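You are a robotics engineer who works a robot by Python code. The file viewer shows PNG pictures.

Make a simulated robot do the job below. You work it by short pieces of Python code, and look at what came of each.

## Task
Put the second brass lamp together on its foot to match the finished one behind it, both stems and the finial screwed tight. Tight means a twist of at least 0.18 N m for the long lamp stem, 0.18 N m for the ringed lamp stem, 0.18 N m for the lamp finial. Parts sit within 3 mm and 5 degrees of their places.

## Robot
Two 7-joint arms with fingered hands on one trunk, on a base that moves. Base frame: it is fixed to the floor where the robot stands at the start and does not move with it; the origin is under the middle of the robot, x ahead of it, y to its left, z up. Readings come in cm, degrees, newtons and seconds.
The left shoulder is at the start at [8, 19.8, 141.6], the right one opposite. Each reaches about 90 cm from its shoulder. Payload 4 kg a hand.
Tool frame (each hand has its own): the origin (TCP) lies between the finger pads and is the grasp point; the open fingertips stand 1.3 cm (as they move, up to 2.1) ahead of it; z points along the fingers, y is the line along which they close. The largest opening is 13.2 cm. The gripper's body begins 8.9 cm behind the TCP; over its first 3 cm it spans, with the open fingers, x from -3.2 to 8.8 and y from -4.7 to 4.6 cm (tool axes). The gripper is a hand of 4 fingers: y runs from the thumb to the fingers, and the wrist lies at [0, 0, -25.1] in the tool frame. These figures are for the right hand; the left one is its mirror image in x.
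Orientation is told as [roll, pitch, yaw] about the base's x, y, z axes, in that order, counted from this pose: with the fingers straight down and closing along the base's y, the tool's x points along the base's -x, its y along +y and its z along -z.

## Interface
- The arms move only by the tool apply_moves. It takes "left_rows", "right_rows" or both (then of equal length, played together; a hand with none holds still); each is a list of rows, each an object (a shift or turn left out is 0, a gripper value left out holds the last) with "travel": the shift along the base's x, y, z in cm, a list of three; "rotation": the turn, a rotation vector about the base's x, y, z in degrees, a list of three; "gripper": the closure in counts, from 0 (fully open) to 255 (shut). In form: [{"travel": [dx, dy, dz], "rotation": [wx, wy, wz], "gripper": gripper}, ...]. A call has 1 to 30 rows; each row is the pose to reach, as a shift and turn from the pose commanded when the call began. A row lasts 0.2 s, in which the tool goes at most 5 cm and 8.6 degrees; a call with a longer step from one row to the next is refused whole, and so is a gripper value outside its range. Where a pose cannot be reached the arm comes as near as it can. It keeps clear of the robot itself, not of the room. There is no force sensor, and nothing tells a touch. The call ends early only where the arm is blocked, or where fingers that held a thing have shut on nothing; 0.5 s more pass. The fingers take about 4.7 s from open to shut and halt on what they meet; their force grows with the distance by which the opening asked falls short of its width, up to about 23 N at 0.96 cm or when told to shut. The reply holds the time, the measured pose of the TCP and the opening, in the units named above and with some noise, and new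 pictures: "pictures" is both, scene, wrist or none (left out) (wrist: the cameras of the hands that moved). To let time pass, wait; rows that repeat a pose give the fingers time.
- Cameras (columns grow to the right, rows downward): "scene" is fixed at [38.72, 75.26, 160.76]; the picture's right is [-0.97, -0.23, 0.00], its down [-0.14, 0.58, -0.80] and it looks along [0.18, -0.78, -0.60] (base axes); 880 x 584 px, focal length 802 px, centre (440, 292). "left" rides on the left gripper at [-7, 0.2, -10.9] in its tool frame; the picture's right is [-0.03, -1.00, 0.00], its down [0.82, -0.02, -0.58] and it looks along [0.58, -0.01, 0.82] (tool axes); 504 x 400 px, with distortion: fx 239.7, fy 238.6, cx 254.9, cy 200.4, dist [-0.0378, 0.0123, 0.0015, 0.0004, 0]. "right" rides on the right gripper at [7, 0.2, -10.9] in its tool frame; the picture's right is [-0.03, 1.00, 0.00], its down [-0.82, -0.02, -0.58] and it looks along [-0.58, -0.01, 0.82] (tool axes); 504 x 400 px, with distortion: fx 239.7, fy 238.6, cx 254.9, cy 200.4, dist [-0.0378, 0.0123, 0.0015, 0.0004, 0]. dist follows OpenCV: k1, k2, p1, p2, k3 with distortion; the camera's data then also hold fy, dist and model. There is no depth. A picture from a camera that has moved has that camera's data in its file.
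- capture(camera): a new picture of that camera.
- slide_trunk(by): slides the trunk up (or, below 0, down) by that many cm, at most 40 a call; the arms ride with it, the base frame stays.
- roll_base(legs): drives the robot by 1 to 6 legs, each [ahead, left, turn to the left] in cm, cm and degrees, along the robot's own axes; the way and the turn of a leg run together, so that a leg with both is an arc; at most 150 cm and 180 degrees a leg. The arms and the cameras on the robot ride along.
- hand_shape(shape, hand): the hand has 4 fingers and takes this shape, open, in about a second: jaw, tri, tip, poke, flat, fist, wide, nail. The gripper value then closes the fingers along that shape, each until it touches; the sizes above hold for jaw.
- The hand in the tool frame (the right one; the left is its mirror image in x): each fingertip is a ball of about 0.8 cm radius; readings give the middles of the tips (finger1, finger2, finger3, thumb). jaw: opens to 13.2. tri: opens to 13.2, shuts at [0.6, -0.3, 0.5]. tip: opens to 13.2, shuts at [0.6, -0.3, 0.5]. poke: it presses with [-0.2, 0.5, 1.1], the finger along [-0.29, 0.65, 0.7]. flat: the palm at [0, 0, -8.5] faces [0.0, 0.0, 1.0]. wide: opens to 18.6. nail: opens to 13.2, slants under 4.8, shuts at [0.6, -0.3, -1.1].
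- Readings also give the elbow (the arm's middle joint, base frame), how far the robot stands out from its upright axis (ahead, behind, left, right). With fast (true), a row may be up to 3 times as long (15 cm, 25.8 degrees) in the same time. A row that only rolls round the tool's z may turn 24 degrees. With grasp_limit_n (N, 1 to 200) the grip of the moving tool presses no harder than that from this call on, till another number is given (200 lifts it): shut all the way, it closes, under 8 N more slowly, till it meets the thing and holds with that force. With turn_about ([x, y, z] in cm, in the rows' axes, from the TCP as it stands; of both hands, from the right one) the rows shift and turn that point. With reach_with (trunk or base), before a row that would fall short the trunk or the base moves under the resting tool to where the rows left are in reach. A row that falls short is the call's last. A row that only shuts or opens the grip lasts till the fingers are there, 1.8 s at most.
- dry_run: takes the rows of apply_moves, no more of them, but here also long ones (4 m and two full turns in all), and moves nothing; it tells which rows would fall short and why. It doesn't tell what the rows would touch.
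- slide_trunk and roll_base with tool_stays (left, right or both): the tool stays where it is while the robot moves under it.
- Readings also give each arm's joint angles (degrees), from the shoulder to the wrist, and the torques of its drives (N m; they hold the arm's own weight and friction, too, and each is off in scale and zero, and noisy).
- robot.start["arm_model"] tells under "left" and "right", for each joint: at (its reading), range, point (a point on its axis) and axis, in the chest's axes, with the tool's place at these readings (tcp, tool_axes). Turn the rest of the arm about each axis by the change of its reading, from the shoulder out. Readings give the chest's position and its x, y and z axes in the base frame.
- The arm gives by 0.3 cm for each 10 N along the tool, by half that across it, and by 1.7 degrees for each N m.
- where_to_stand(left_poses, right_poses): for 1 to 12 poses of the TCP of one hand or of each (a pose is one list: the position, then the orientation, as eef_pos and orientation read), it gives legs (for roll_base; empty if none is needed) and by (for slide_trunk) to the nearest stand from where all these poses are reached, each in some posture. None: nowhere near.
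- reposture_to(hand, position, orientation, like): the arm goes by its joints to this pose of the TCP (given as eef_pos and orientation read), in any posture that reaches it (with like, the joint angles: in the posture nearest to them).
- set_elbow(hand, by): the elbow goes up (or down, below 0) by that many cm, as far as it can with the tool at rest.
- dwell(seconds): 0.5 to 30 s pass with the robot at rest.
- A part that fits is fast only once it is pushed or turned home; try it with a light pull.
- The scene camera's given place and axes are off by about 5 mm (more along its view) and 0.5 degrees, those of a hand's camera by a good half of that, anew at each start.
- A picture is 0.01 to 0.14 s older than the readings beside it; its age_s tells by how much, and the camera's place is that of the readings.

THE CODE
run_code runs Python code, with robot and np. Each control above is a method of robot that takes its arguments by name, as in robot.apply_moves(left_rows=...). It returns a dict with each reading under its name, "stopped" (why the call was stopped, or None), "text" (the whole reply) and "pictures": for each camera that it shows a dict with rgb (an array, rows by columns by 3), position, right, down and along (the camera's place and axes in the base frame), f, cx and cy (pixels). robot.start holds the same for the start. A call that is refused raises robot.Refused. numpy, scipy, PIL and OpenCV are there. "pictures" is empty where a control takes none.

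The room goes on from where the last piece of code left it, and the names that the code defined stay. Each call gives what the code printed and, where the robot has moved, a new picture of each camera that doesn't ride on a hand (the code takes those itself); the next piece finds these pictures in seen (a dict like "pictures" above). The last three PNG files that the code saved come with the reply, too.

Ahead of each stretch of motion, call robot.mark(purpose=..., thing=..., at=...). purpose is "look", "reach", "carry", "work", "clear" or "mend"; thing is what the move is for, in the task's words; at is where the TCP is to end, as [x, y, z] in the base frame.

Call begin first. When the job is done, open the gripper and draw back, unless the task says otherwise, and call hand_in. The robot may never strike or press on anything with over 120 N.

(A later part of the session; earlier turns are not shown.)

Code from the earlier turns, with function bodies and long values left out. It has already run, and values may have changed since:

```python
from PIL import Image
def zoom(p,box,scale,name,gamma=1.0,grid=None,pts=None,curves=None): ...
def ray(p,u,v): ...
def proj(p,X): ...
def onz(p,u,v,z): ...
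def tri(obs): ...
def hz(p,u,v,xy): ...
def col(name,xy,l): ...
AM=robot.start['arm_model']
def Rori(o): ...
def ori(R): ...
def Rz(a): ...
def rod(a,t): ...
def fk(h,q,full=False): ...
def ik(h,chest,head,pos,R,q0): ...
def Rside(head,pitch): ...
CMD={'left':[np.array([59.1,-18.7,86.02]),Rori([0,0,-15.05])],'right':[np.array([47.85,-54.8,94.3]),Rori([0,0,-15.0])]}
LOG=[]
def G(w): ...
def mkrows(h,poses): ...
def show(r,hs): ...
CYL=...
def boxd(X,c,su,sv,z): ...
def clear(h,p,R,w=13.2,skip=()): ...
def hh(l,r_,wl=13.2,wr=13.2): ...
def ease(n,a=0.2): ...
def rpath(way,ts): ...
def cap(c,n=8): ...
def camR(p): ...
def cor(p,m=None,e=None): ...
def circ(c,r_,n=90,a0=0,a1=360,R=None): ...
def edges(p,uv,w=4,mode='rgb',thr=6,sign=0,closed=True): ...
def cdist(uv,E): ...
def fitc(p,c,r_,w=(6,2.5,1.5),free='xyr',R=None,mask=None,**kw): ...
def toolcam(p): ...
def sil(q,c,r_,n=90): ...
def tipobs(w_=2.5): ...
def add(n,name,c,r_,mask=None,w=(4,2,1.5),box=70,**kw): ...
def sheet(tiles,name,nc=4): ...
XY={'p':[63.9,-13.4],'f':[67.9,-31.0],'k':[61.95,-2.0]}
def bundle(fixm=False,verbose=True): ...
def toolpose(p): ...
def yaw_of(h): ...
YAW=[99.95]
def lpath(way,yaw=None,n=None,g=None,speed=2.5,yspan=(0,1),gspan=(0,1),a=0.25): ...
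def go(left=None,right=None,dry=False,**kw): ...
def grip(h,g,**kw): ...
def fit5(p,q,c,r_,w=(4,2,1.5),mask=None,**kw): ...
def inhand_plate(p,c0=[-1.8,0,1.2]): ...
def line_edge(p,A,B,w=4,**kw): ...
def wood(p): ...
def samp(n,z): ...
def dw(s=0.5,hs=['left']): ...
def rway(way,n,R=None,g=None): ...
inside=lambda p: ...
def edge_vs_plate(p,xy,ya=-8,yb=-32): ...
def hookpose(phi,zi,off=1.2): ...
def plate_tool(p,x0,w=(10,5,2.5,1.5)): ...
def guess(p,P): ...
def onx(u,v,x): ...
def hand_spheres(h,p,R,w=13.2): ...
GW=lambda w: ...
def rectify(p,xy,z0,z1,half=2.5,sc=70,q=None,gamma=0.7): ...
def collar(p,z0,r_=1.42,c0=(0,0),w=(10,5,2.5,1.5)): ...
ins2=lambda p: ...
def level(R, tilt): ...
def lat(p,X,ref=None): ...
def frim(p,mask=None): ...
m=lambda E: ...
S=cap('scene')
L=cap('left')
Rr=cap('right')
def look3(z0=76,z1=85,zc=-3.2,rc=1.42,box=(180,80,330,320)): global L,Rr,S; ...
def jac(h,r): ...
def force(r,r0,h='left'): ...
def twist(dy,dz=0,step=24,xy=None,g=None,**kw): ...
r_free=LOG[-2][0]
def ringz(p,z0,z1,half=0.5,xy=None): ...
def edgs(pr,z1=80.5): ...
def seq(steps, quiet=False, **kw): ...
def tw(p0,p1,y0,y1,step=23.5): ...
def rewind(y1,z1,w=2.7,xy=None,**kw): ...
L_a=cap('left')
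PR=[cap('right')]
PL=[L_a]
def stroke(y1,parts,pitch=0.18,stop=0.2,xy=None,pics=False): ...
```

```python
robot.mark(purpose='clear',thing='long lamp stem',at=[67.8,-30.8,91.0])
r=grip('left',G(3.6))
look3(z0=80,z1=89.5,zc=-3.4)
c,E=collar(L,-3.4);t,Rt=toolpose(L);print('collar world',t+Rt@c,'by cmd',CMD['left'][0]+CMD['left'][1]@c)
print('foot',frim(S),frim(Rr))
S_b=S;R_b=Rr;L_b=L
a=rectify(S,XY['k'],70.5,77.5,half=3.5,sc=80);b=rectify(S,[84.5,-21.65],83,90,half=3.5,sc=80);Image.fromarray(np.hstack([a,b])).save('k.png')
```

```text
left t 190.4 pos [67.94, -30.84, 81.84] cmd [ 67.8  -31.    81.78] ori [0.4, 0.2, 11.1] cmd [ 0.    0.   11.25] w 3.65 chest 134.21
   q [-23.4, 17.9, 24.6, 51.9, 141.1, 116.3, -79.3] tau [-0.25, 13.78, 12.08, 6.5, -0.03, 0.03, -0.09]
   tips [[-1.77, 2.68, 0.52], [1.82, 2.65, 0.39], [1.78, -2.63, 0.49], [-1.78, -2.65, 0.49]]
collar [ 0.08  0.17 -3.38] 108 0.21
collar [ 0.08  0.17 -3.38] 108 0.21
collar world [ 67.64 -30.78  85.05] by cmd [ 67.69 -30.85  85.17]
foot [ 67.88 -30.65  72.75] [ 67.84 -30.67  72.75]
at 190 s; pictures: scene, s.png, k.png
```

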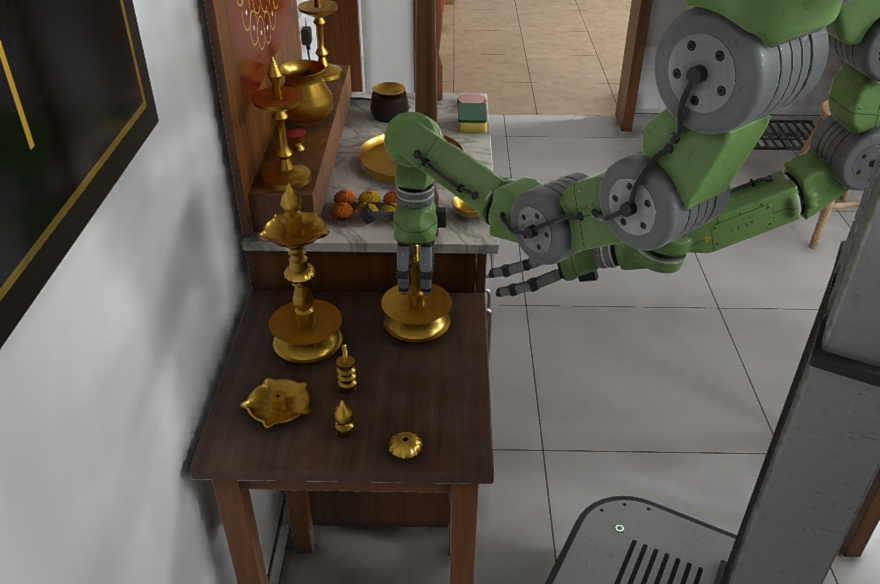

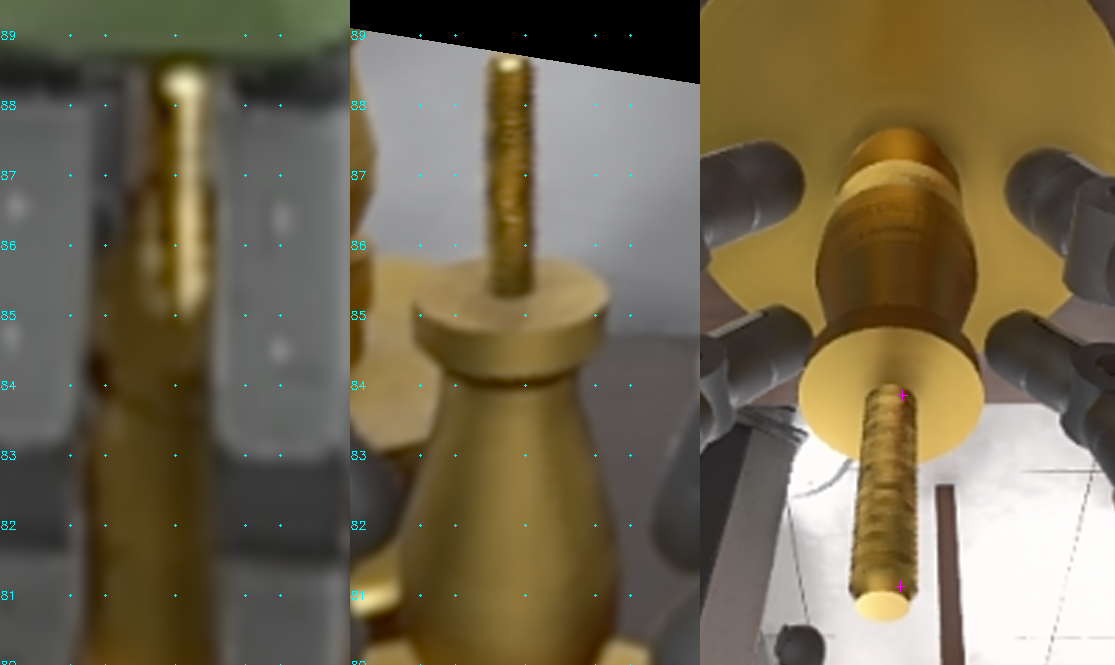

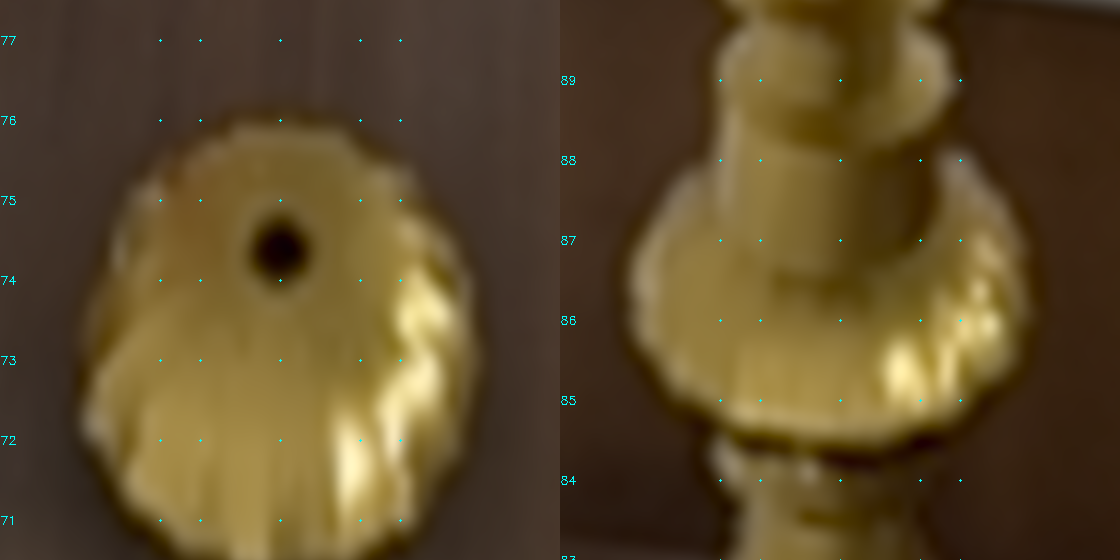

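```python
XY['f']=np.array([67.86,-30.67]);f=XY['f']
CYL.update(foot=(*f,5.9,72,72.7),dome=(*f,3.5,72,75.3),stud=(*f,1,72,79),plate=(*f,5.97,76.2,76.85),long=(*f,1.56,77.7,85.2),lstud=(*f,0.4,85,88.6))
p0=CMD['left'][0];K=XY['k']+[0,-0.05]
rows=lpath([[67.8,-30.8,84],[67.8,-30.6,88.6],[67.3,-27.5,91.5],[66.2,-21,91],[63.6,-9.5,86],[K[0]+0.15,K[1]-0.8,79],[*K,76.5],[*K,73.9]],yaw=10,n=20,g=(3.6,5.6),gspan=(0,0.2))
print([clear('left',p,R,13.2*(1-g/255)) for p,R,g in rows])
go(left=rows,dry=True)
```

```text
[('long', np.float64(0.6)), ('long', np.float64(0.8)), ('long', np.float64(1.1)), ('long', np.float64(2.3)), ('lstud', np.float64(2.1)), ('lstud', np.float64(1.9)), ('ref', np.float64(2.8)), ('ref', np.float64(3.4)), ('ref', np.float64(4.5)), ('ref', np.float64(6.2)), ('ref', np.float64(8.0)), ('ring', np.float64(7.9)), ('ring', np.float64(7.2)), ('fin', np.float64(6.9)), ('knop', np.float64(6.4)), ('knop', np.float64(4.2)), ('knop', np.float64(2.4)), ('knop', np.float64(1.1)), ('knop', np.float64(0.7)), ('table', np.float64(0.6))]
every row is in reach
left fingertips at the last pose, as now bent (base frame): [[63.1, 1.0, 73.5], [59.6, 0.4, 73.5], [60.5, -4.8, 73.4], [64.0, -4.2, 73.4]]
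at 190 s; pictures: scene
```

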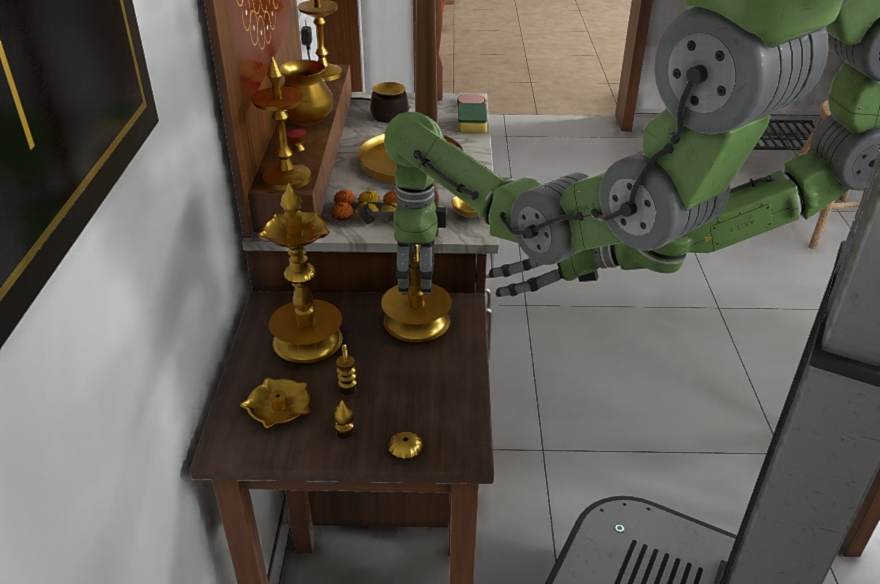

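```python
robot.mark(purpose='reach',thing='lamp knop',at=[float(K[0]),float(K[1]),73.4])
go(left=rows)
L=cap('left');q=cor(toolcam(L))
c,r_,E,sd=fitc(toolcam(L),[0,0,-0.4],0.426,w=(6,3,1.5),mode='l',thr=8,free='xy');print(c,len(E),sd)
zoom(L,(160,110,350,300),5,'l.png',0.8,curves=[proj(q,circ(c,0.426,30)),proj(q,circ(c+[0,0,1.2],2.5,60))])
```

```text
left t 194.8 pos [61.82, -1.78, 74.02] cmd [61.89 -2.02 73.9 ] ori [0.1, 0.0, 9.5] cmd [ 0.  0. 10.] w 5.44 chest 134.24
   q [11.8, -19.3, 35.4, 72.9, 145.3, 108.1, -111.8] tau [0.35, 5.54, 9.85, 6.38, 0.02, -0.13, -0.04]
   tips [[-1.78, 3.45, 0.53], [1.82, 3.51, 0.53], [1.84, -3.49, 0.47], [-1.79, -3.46, 0.53]]
[-0.11 -0.18 -0.4 ] 120 0.10042321935395966
at 195 s; pictures: scene, l.png
```

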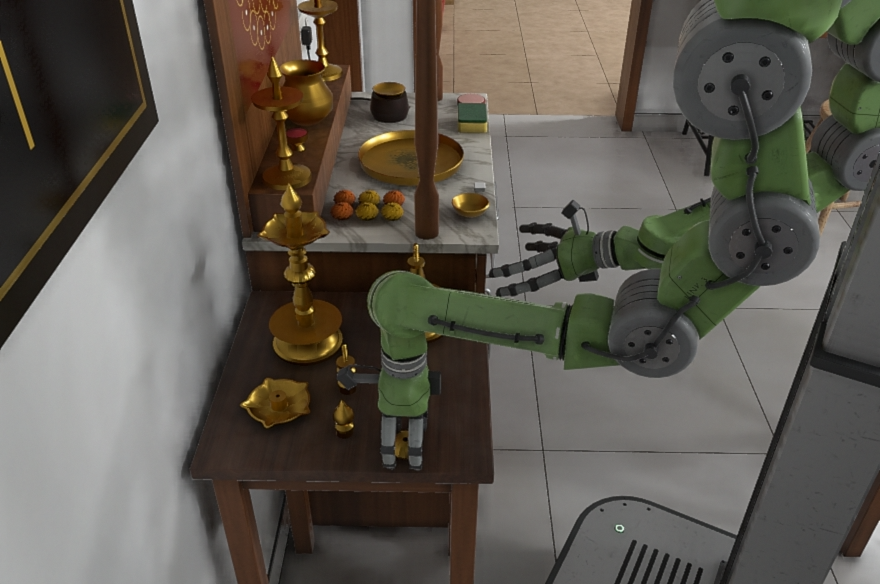

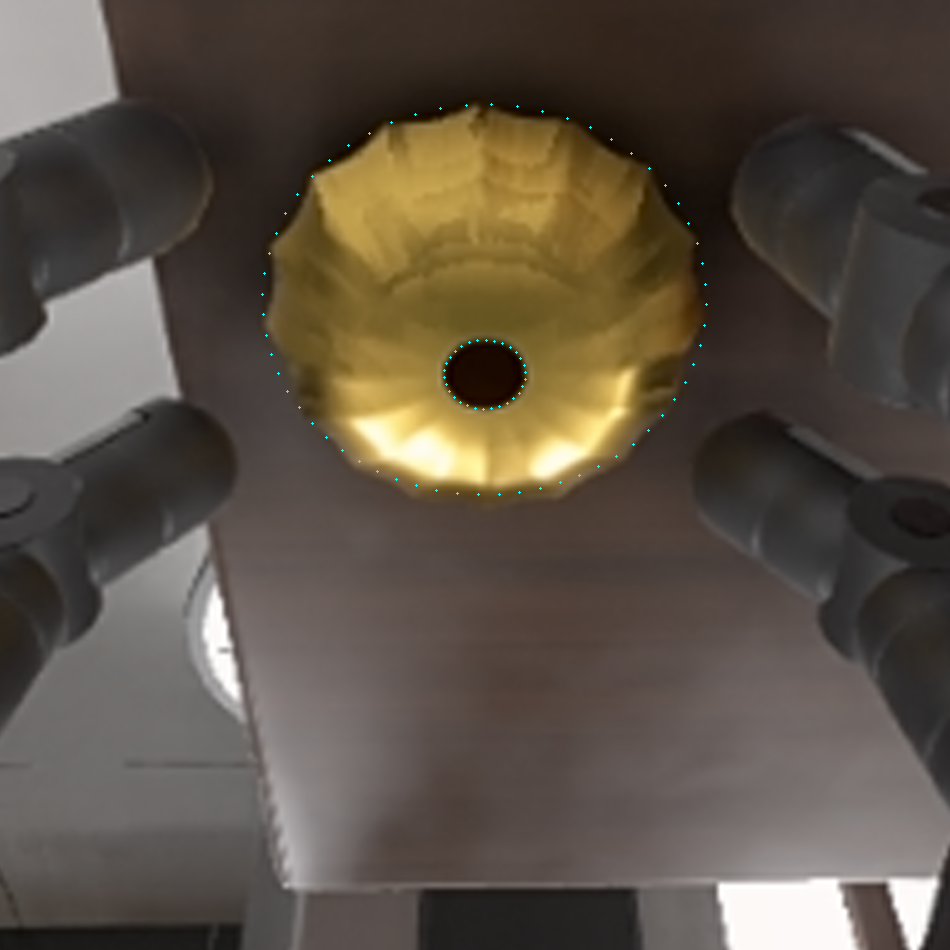

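```python
R=CMD['left'][1];p=CMD['left'][0]+R@[-0.08,-0.18,0];p[2]=73.28
pm=(CMD['left'][0]+p)/2
go(left=[(pm,R,G(5.0)),(p,R,G(4.6)),(p,R,255)],grasp_limit_n=7)
def knop_tool(L,z0):
    q=cor(toolcam(L))
    c,r_,E,sd=fitc(toolcam(L),[0,0,z0],0.426,w=(8,4,2,1.5),mode='l',thr=8,free='xy')
    c2,r_,E2,sd2=fitc(toolcam(L),c,0.426,w=(2,1.5),mode='l',thr=8,free='xyz');print(c,len(E),sd,'free',c2,sd2)
    zoom(L,(160,110,350,300),5,'l.png',0.8,curves=[proj(q,circ(c,0.426,30)),proj(q,circ(c+[0,0,1.2],2.5,60))]);return c
L=cap('left');c=knop_tool(L,-0.98)
```

```text
left t 196.9 pos [61.93, -2.05, 73.34] cmd [62.   -2.18 73.28] ori [0.4, -0.1, 9.6] cmd [ 0.  0. 10.] w 2.98 chest 134.23
   q [11.4, -18.5, 34.5, 72.2, 145.7, 106.8, -110.7] tau [-0.46, 6.35, 9.14, 5.54, 0.51, 0.2, -0.11]
   tips [[-1.8, 2.3, 0.6], [1.81, 2.32, 0.51], [1.78, -2.27, 0.54], [-1.87, -2.12, 0.45]]
[ 0.01  0.1  -0.98] 120 0.0876769678317848 free [-0.13  0.1  -1.19] 0.08413332180036118
at 197 s; pictures: scene, l.png
```

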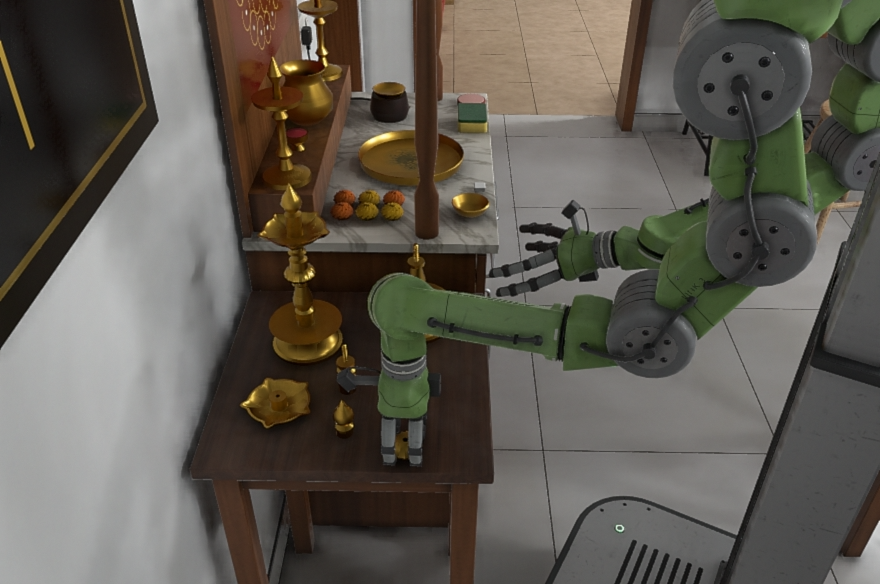

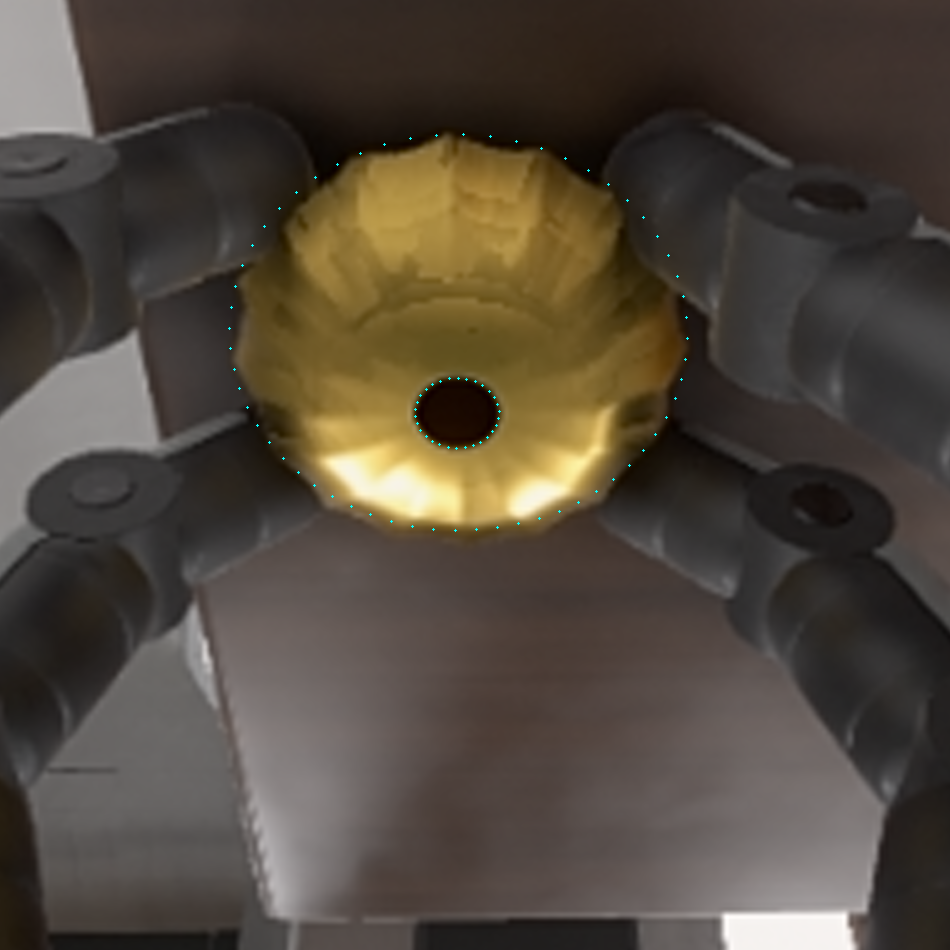

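```python
robot.mark(purpose='carry',thing='lamp knop',at=[67.8,-30.8,86.7])
p=CMD['left'][0].copy()
go(left=[(p+[0,0,z],R,None) for z in (0.5,1.2,2.0)])
L=cap('left');c=knop_tool(L,-0.98)
```

```text
left t 198.0 pos [62.0, -1.94, 75.26] cmd [62.   -2.18 75.28] ori [0.1, -0.1, 9.6] cmd [ 0.  0. 10.] w 2.99 chest 134.23
   q [11.6, -20.2, 37.2, 74.1, 143.9, 111.0, -112.9] tau [-0.02, 7.37, 10.75, 6.72, -0.04, -0.02, -0.09]
   tips [[-1.8, 2.3, 0.6], [1.81, 2.32, 0.51], [1.78, -2.27, 0.54], [-1.87, -2.12, 0.45]]
[ 0.01  0.08 -0.98] 120 0.08299827498937597 free [-0.15  0.08 -1.22] 0.08360268325417344
at 198 s; pictures: scene, l.png
```

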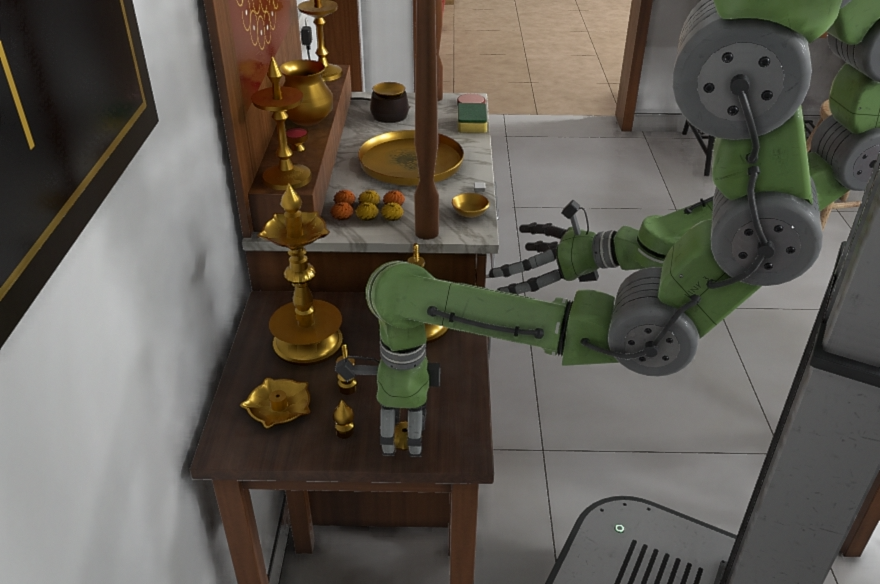

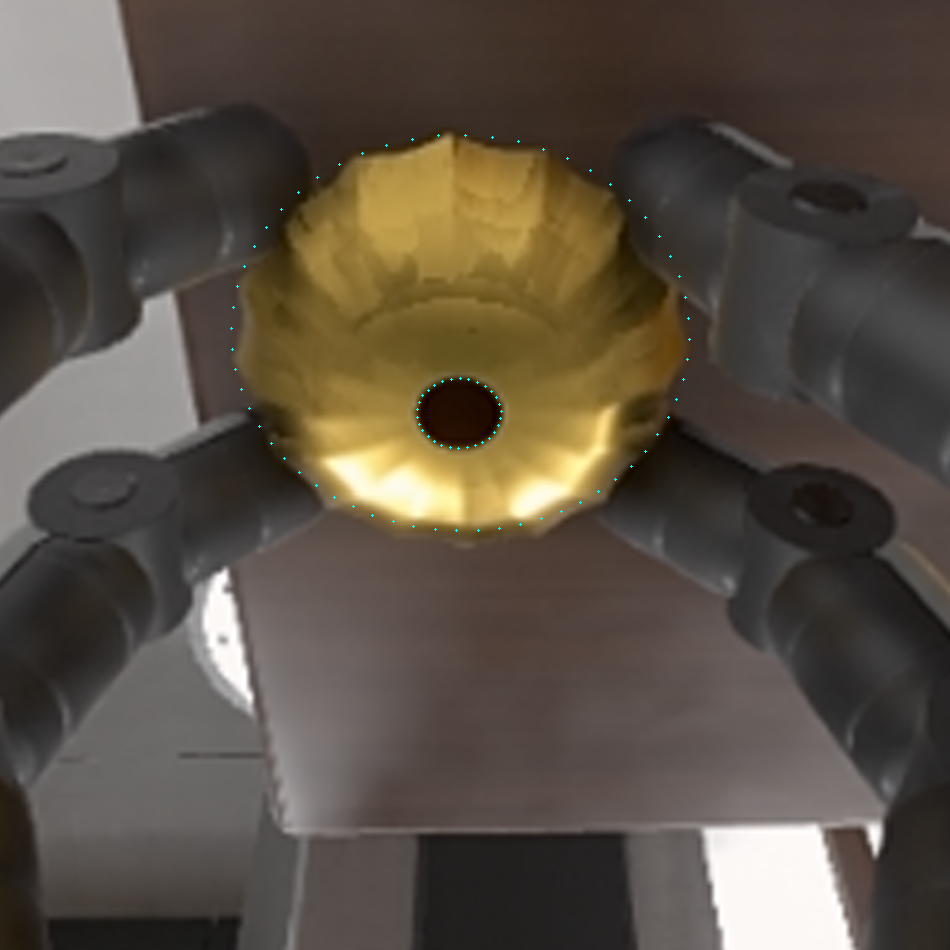

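```python
p0=CMD['left'][0];F=np.array([67.75,-30.93])
CYL.pop('knop')
rows=lpath([p0+[0.2,-1.0,4],[63.6,-9.5,86.5],[66.2,-21,91.3],[F[0]-0.2,F[1]+2.2,91.7],[*F,91.2],[*F,90.3]],yaw=10,n=16)
print([clear('left',p,R,3) for p,R,g in rows])
go(left=rows)
look3(z0=83,z1=92.5,zc=None,box=(170,60,340,260));c=knop_tool(L,-0.98)
```

```text
[('table', np.float64(2.7)), ('table', np.float64(4.2)), ('fin', np.float64(5.3)), ('fin', np.float64(6.0)), ('fin', np.float64(6.9)), ('ring', np.float64(7.8)), ('ring', np.float64(8.2)), ('ref', np.float64(8.0)), ('ref', np.float64(6.0)), ('ref', np.float64(4.4)), ('ref', np.float64(3.2)), ('ref', np.float64(2.7)), ('lstud', np.float64(2.2)), ('lstud', np.float64(2.3)), ('lstud', np.float64(2.2)), ('lstud', np.float64(1.7))]
left t 201.5 pos [67.61, -30.8, 90.4] cmd [ 67.75 -30.93  90.3 ] ori [0.2, 0.0, 9.6] cmd [ 0.  0. 10.] w 2.99 chest 134.15
   q [-23.6, 12.9, 39.3, 54.5, 129.0, 135.7, -92.6] tau [0.25, 14.53, 13.47, 7.17, 0.05, -0.08, -0.03]
   tips [[-1.8, 2.3, 0.6], [1.81, 2.32, 0.51], [1.78, -2.27, 0.54], [-1.87, -2.12, 0.45]]
[ 0.    0.08 -0.98] 120 0.09300657039139251 free [-0.17  0.08 -1.24] 0.09201335897518988
at 202 s; pictures: scene, s.png, l.png
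```

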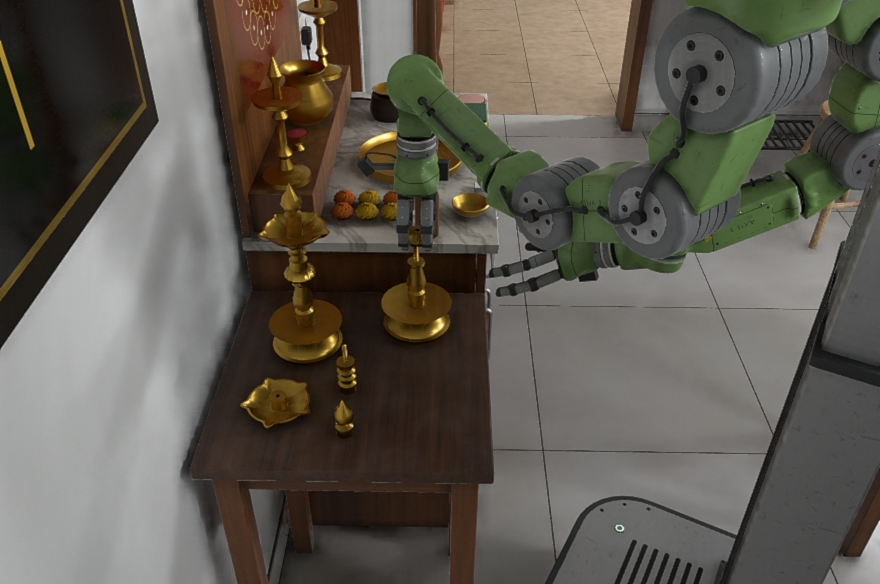

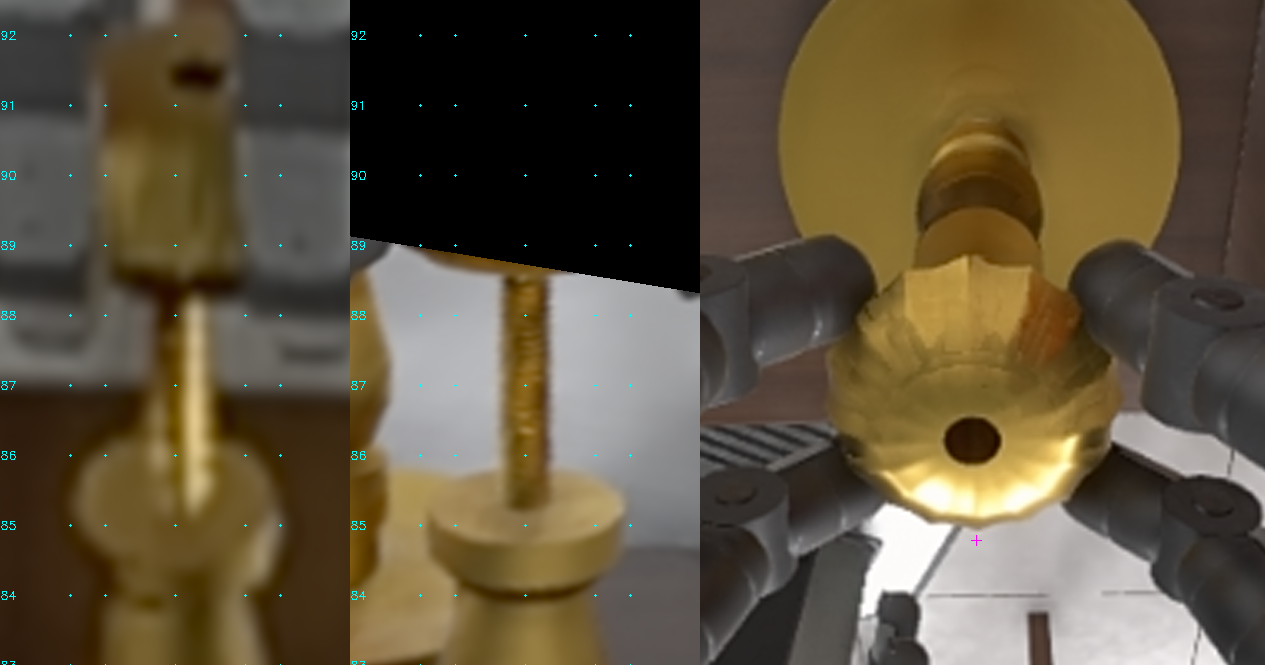

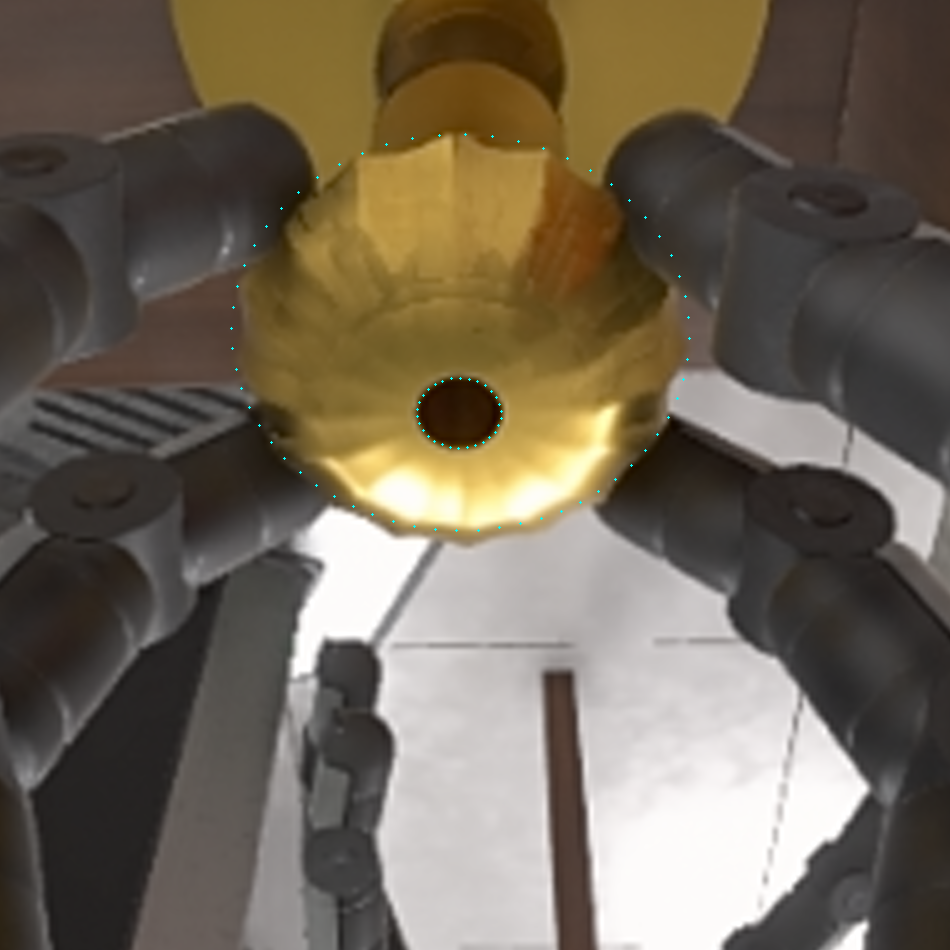

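```python
q=cor(toolcam(L))
c,r_,E,sd=fitc(toolcam(L),[-0.2,0.05,5.2],1.42,w=(3,2,1.5),mode='rgb',thr=4,free='xy',mask=lambda E:E[:,1]<137);print(c,len(E),sd)
c2,r_,E2,sd=fitc(toolcam(L),[-0.2,0.05,13.6],5.97,w=(4,2,1.5),mode='rgb',thr=6,free='xy',mask=lambda E:E[:,1]<128);print(c2,len(E2),sd)
c3,r_,E2,sd=fitc(toolcam(L),c2,5.97,w=(2,1.5),mode='rgb',thr=6,free='xyz',mask=lambda E:E[:,1]<128);print(c3,len(E2),sd)
zoom(L,(180,40,330,160),6,'l.png',0.8,curves=[E,E2])
print(AM['left']['range'])
```

```text
[-0.26  0.03  5.2 ] 46 0.23509689340950607
[-0.36  0.06 13.6 ] 72 0.21309164306648137
[-0.36  0.05 13.45] 72 0.11626533493066919
[[-107.0, 107.0], [-66.0, 124.0], [-26.0, 95.0], [2.0, 147.0], [-164.0, 164.0], [-164.0, 164.0], [-172.0, 172.0]]
at 202 s; pictures: l.png
```

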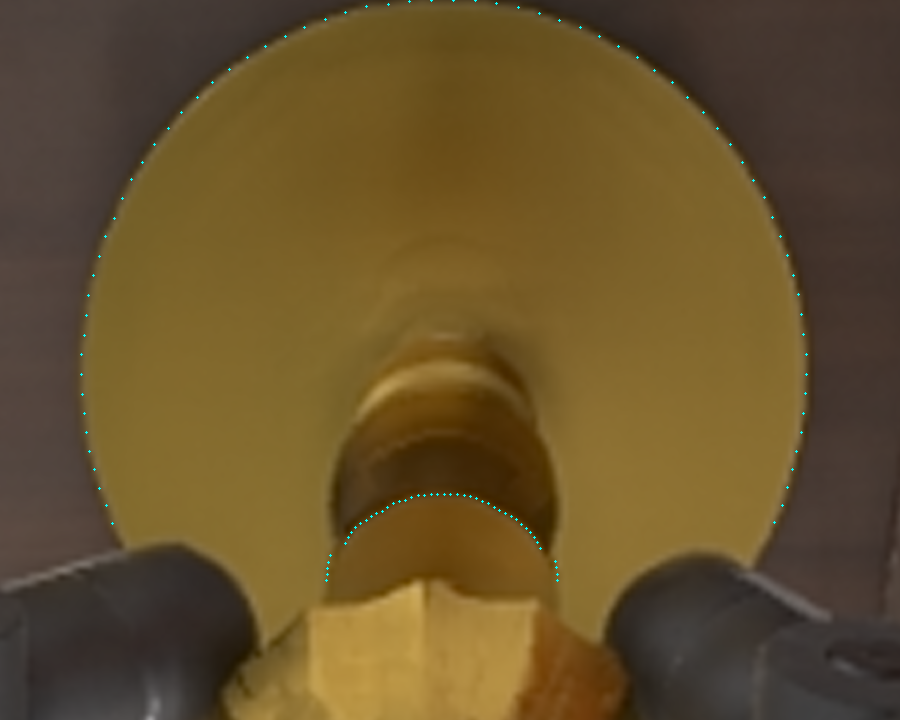

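```python
r_free=LOG[-1][0]
R=CMD['left'][1];p=CMD['left'][0]+R@[-0.18,-0.05,0];print(p)
go(left=[(np.r_[p[:2],z],R,None) for z in (90.2,89.9,89.55,89.1)])
print('F',force(LOG[-1][0],r_free))
look3(z0=83,z1=92.5,zc=None,box=(170,60,340,260));c=knop_tool(L,-0.98)
```

```text
[ 67.94 -30.95  90.3 ]
left t 202.6 pos [67.84, -30.84, 89.03] cmd [ 67.94 -30.95  89.1 ] ori [0.2, 0.0, 9.6] cmd [ 0.  0. 10.] w 2.99 chest 134.14
   q [-23.4, 13.8, 36.6, 54.4, 131.2, 132.5, -90.6] tau [-1.0, 16.18, 13.51, 7.41, 0.17, -0.06, -0.05]
   tips [[-1.8, 2.3, 0.6], [1.81, 2.32, 0.51], [1.78, -2.27, 0.54], [-1.87, -2.12, 0.45]]
F [-2.74  5.16  2.44]
[ 0.    0.08 -0.98] 120 0.10401984070575677 free [-0.15  0.08 -1.21] 0.10443211938798426
at 203 s; pictures: scene, s.png, l.png
```

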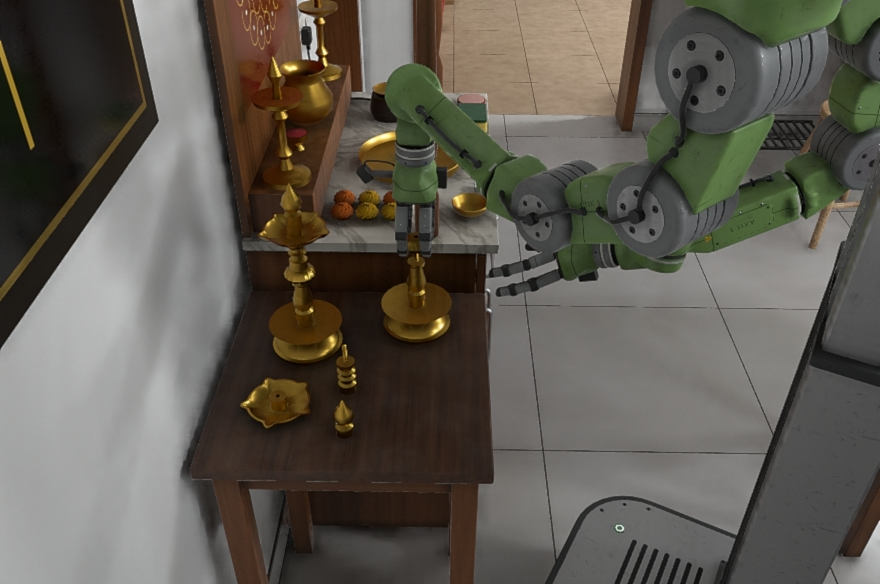

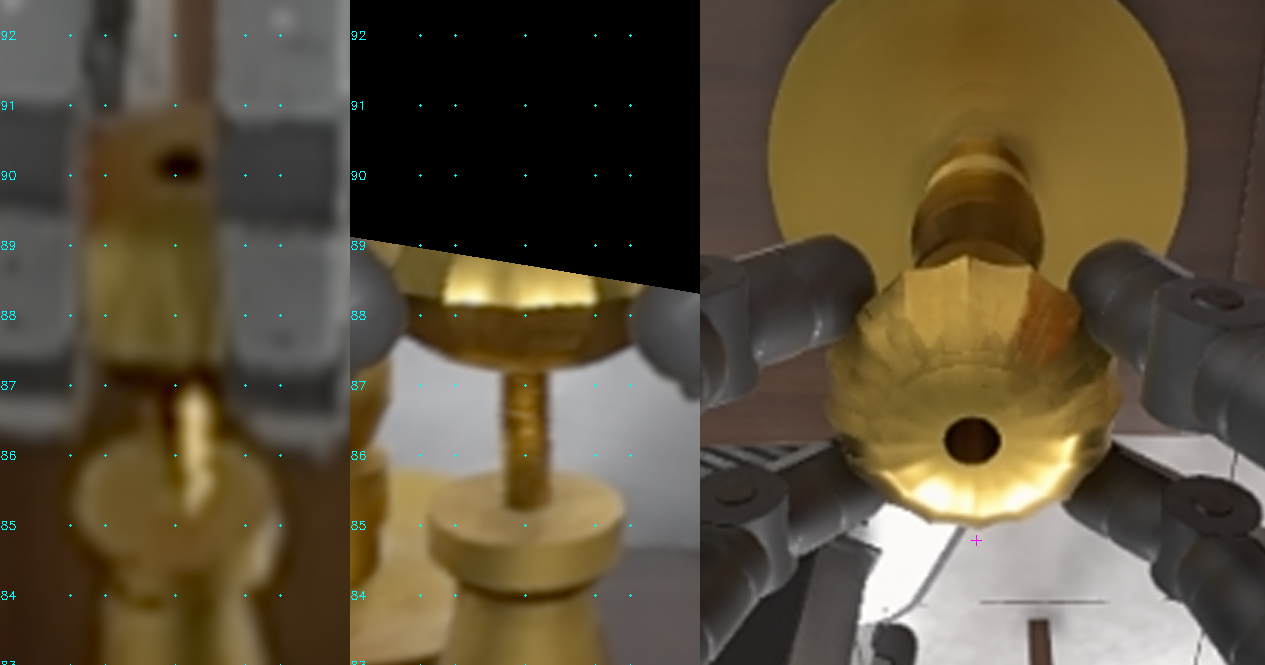

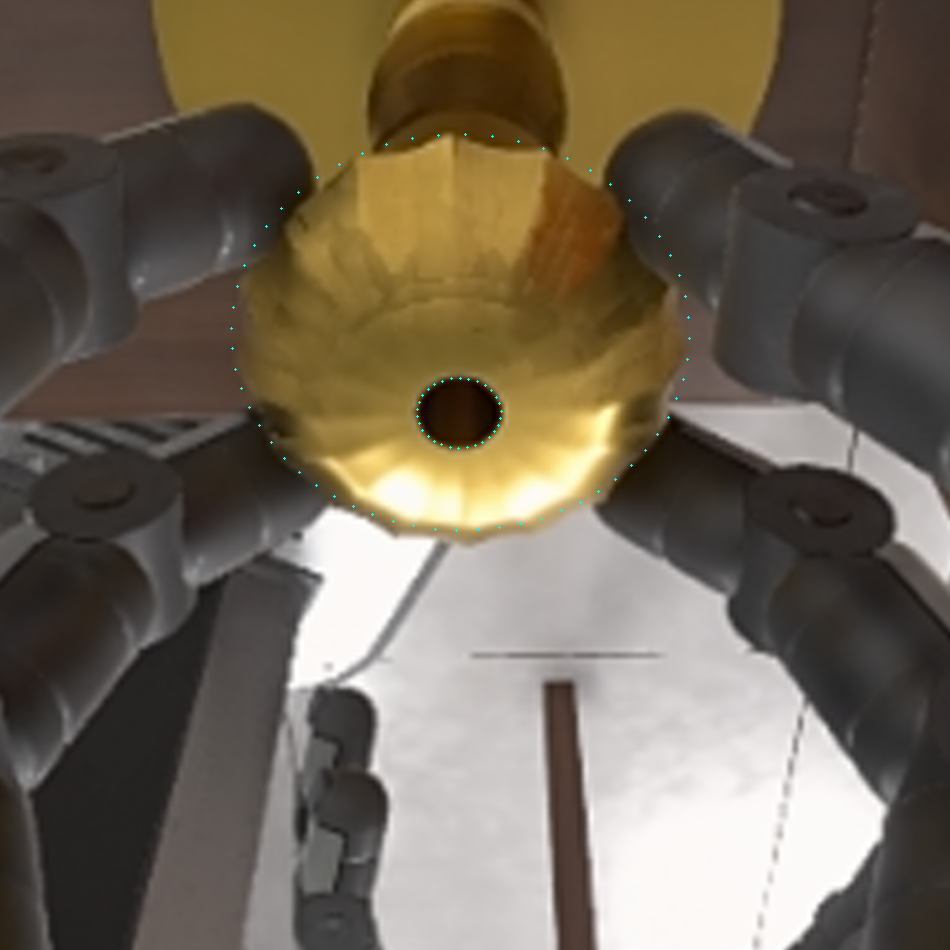

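```python
go(left=[(np.r_[p[:2]-[0.03,0],z],R,None) for z in (88.6,88.0,87.4,86.9,86.55,86.4)])
print('F',force(LOG[-1][0],r_free))
look3(z0=83,z1=92.5,zc=None,box=(170,60,340,260))
```

```text
left t 204.1 pos [67.76, -30.89, 86.59] cmd [ 67.91 -30.95  86.4 ] ori [0.2, -0.1, 9.6] cmd [ 0.  0. 10.] w 2.99 chest 134.23
   q [-23.4, 14.8, 32.4, 54.2, 134.9, 126.8, -86.9] tau [-0.42, 14.39, 12.18, 5.92, 0.24, -0.05, -0.01]
   tips [[-1.81, 2.31, 0.52], [1.78, 2.18, 0.39], [1.78, -2.27, 0.54], [-1.87, -2.12, 0.45]]
F [-2.15  3.54  5.09]
at 204 s; pictures: scene, s.png
```

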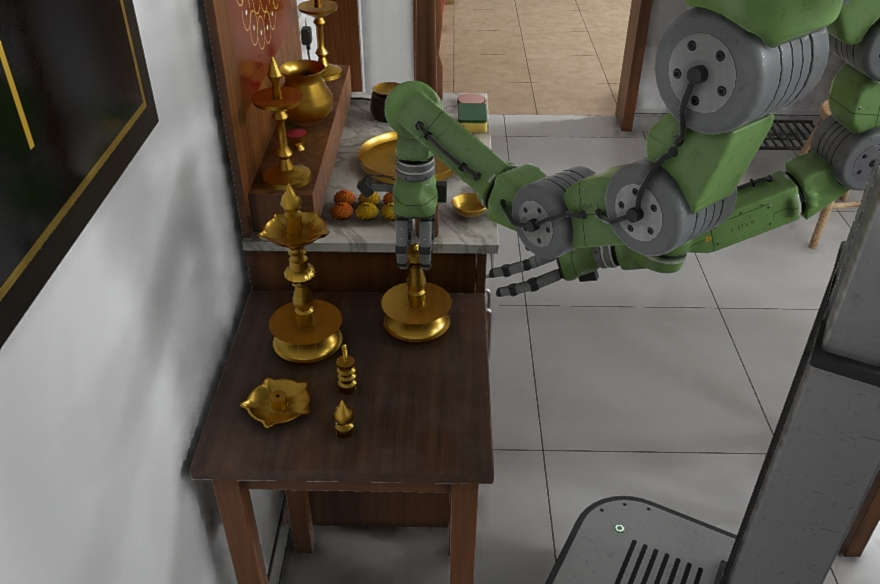

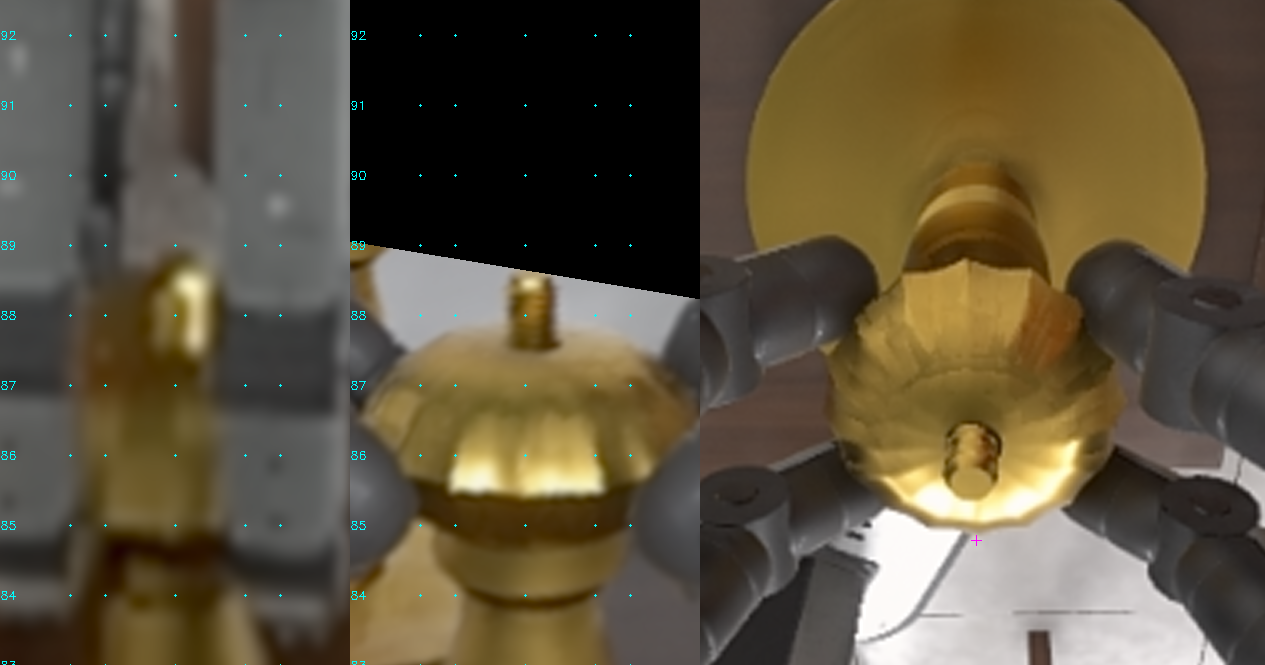

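```python
ims=[rectify(p_,XY['ring'],71,82,half=2.3,sc=70) for p_ in (S,Rr,L_a)]+[rectify(L_a,XY['fin'],71,82,half=2.3,sc=70)]
Image.fromarray(np.hstack(ims)).save('s.png')
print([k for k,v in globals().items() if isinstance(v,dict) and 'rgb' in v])
```

```text
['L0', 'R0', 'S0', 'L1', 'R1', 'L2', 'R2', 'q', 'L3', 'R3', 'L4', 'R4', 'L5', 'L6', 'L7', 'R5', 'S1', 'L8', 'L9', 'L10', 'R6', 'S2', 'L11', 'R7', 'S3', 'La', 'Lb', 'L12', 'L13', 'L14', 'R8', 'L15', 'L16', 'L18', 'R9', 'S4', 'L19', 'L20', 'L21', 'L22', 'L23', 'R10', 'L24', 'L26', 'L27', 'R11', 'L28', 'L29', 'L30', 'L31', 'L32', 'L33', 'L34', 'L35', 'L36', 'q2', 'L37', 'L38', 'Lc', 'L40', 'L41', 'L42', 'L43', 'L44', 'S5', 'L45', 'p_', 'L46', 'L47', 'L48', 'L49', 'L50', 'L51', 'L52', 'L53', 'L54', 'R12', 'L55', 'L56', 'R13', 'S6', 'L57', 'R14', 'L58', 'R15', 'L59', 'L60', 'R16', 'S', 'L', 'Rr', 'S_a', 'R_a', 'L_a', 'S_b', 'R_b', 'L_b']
at 204 s; pictures: s.png
```

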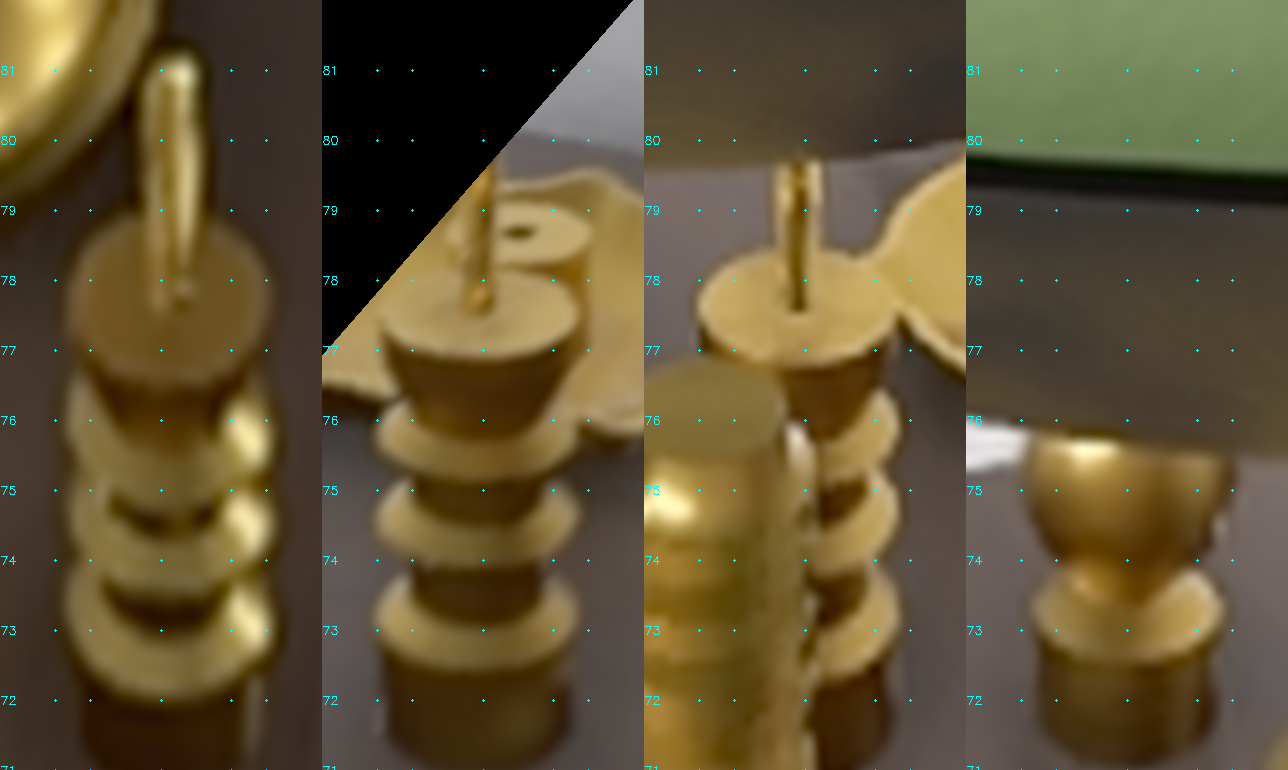

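```python
CYL.pop('ref');CYL.update(ref0=(84.5,-21.65,6,72,77),ref1=(84.5,-21.65,2.5,77,93),ref2=(84.5,-21.65,5.7,93,95.5),ref3=(84.5,-21.65,1.6,95,103),knop=(*XY['f'],2.5,85.2,87.6))
Q=np.array([74.5,-12.35]);p0=CMD['left'][0]
rows=lpath([p0+[0,0,2],p0+[0.1,0.3,4.2],[69.0,-27,92],[72.0,-19,89.5],[Q[0]-0.25,Q[1]-0.7,84.8],[*Q,81.5],[*Q,75.05]],yaw=135,n=22,g=(5.2,3.2),gspan=(0.35,0.6),yspan=(0.0,0.95))
print([clear('left',p,R,13.2*(1-g/255)) for p,R,g in rows])
print(np.round(np.diff([ori(R)[2] for _,R,_ in rows]),1))
go(left=rows,dry=True)
```

```text
[('knop', np.float64(0.3)), ('knop', np.float64(0.3)), ('knop', np.float64(0.5)), ('knop', np.float64(1.8)), ('knop', np.float64(2.5)), ('lstud', np.float64(2.4)), ('knop', np.float64(3.0)), ('ref2', np.float64(3.0)), ('ref2', np.float64(1.5)), ('ref2', np.float64(0.8)), ('ref2', np.float64(1.0)), ('ref2', np.float64(0.6)), ('ref2', np.float64(1.2)), ('ref2', np.float64(2.2)), ('ref2', np.float64(2.0)), ('ring', np.float64(1.0)), ('ring', np.float64(0.5)), ('ring', np.float64(0.6)), ('ring', np.float64(0.6)), ('ring', np.float64(0.6)), ('ring', np.float64(0.6)), ('ring', np.float64(0.6))]
[3.1 4.4 5.7 7.1 7.3 7.3 7.3 7.3 7.3 7.3 7.3 7.3 7.3 7.3 7.3 7.3 7.1 5.7
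 2.7 0.  0. ]
every row is in reach
left fingertips at the last pose, as now bent (base frame): [[71.5, -12.6, 74.6], [74.1, -15.1, 74.7], [77.3, -12.0, 74.6], [74.6, -9.4, 74.6]]
at 204 s; pictures: scene
```

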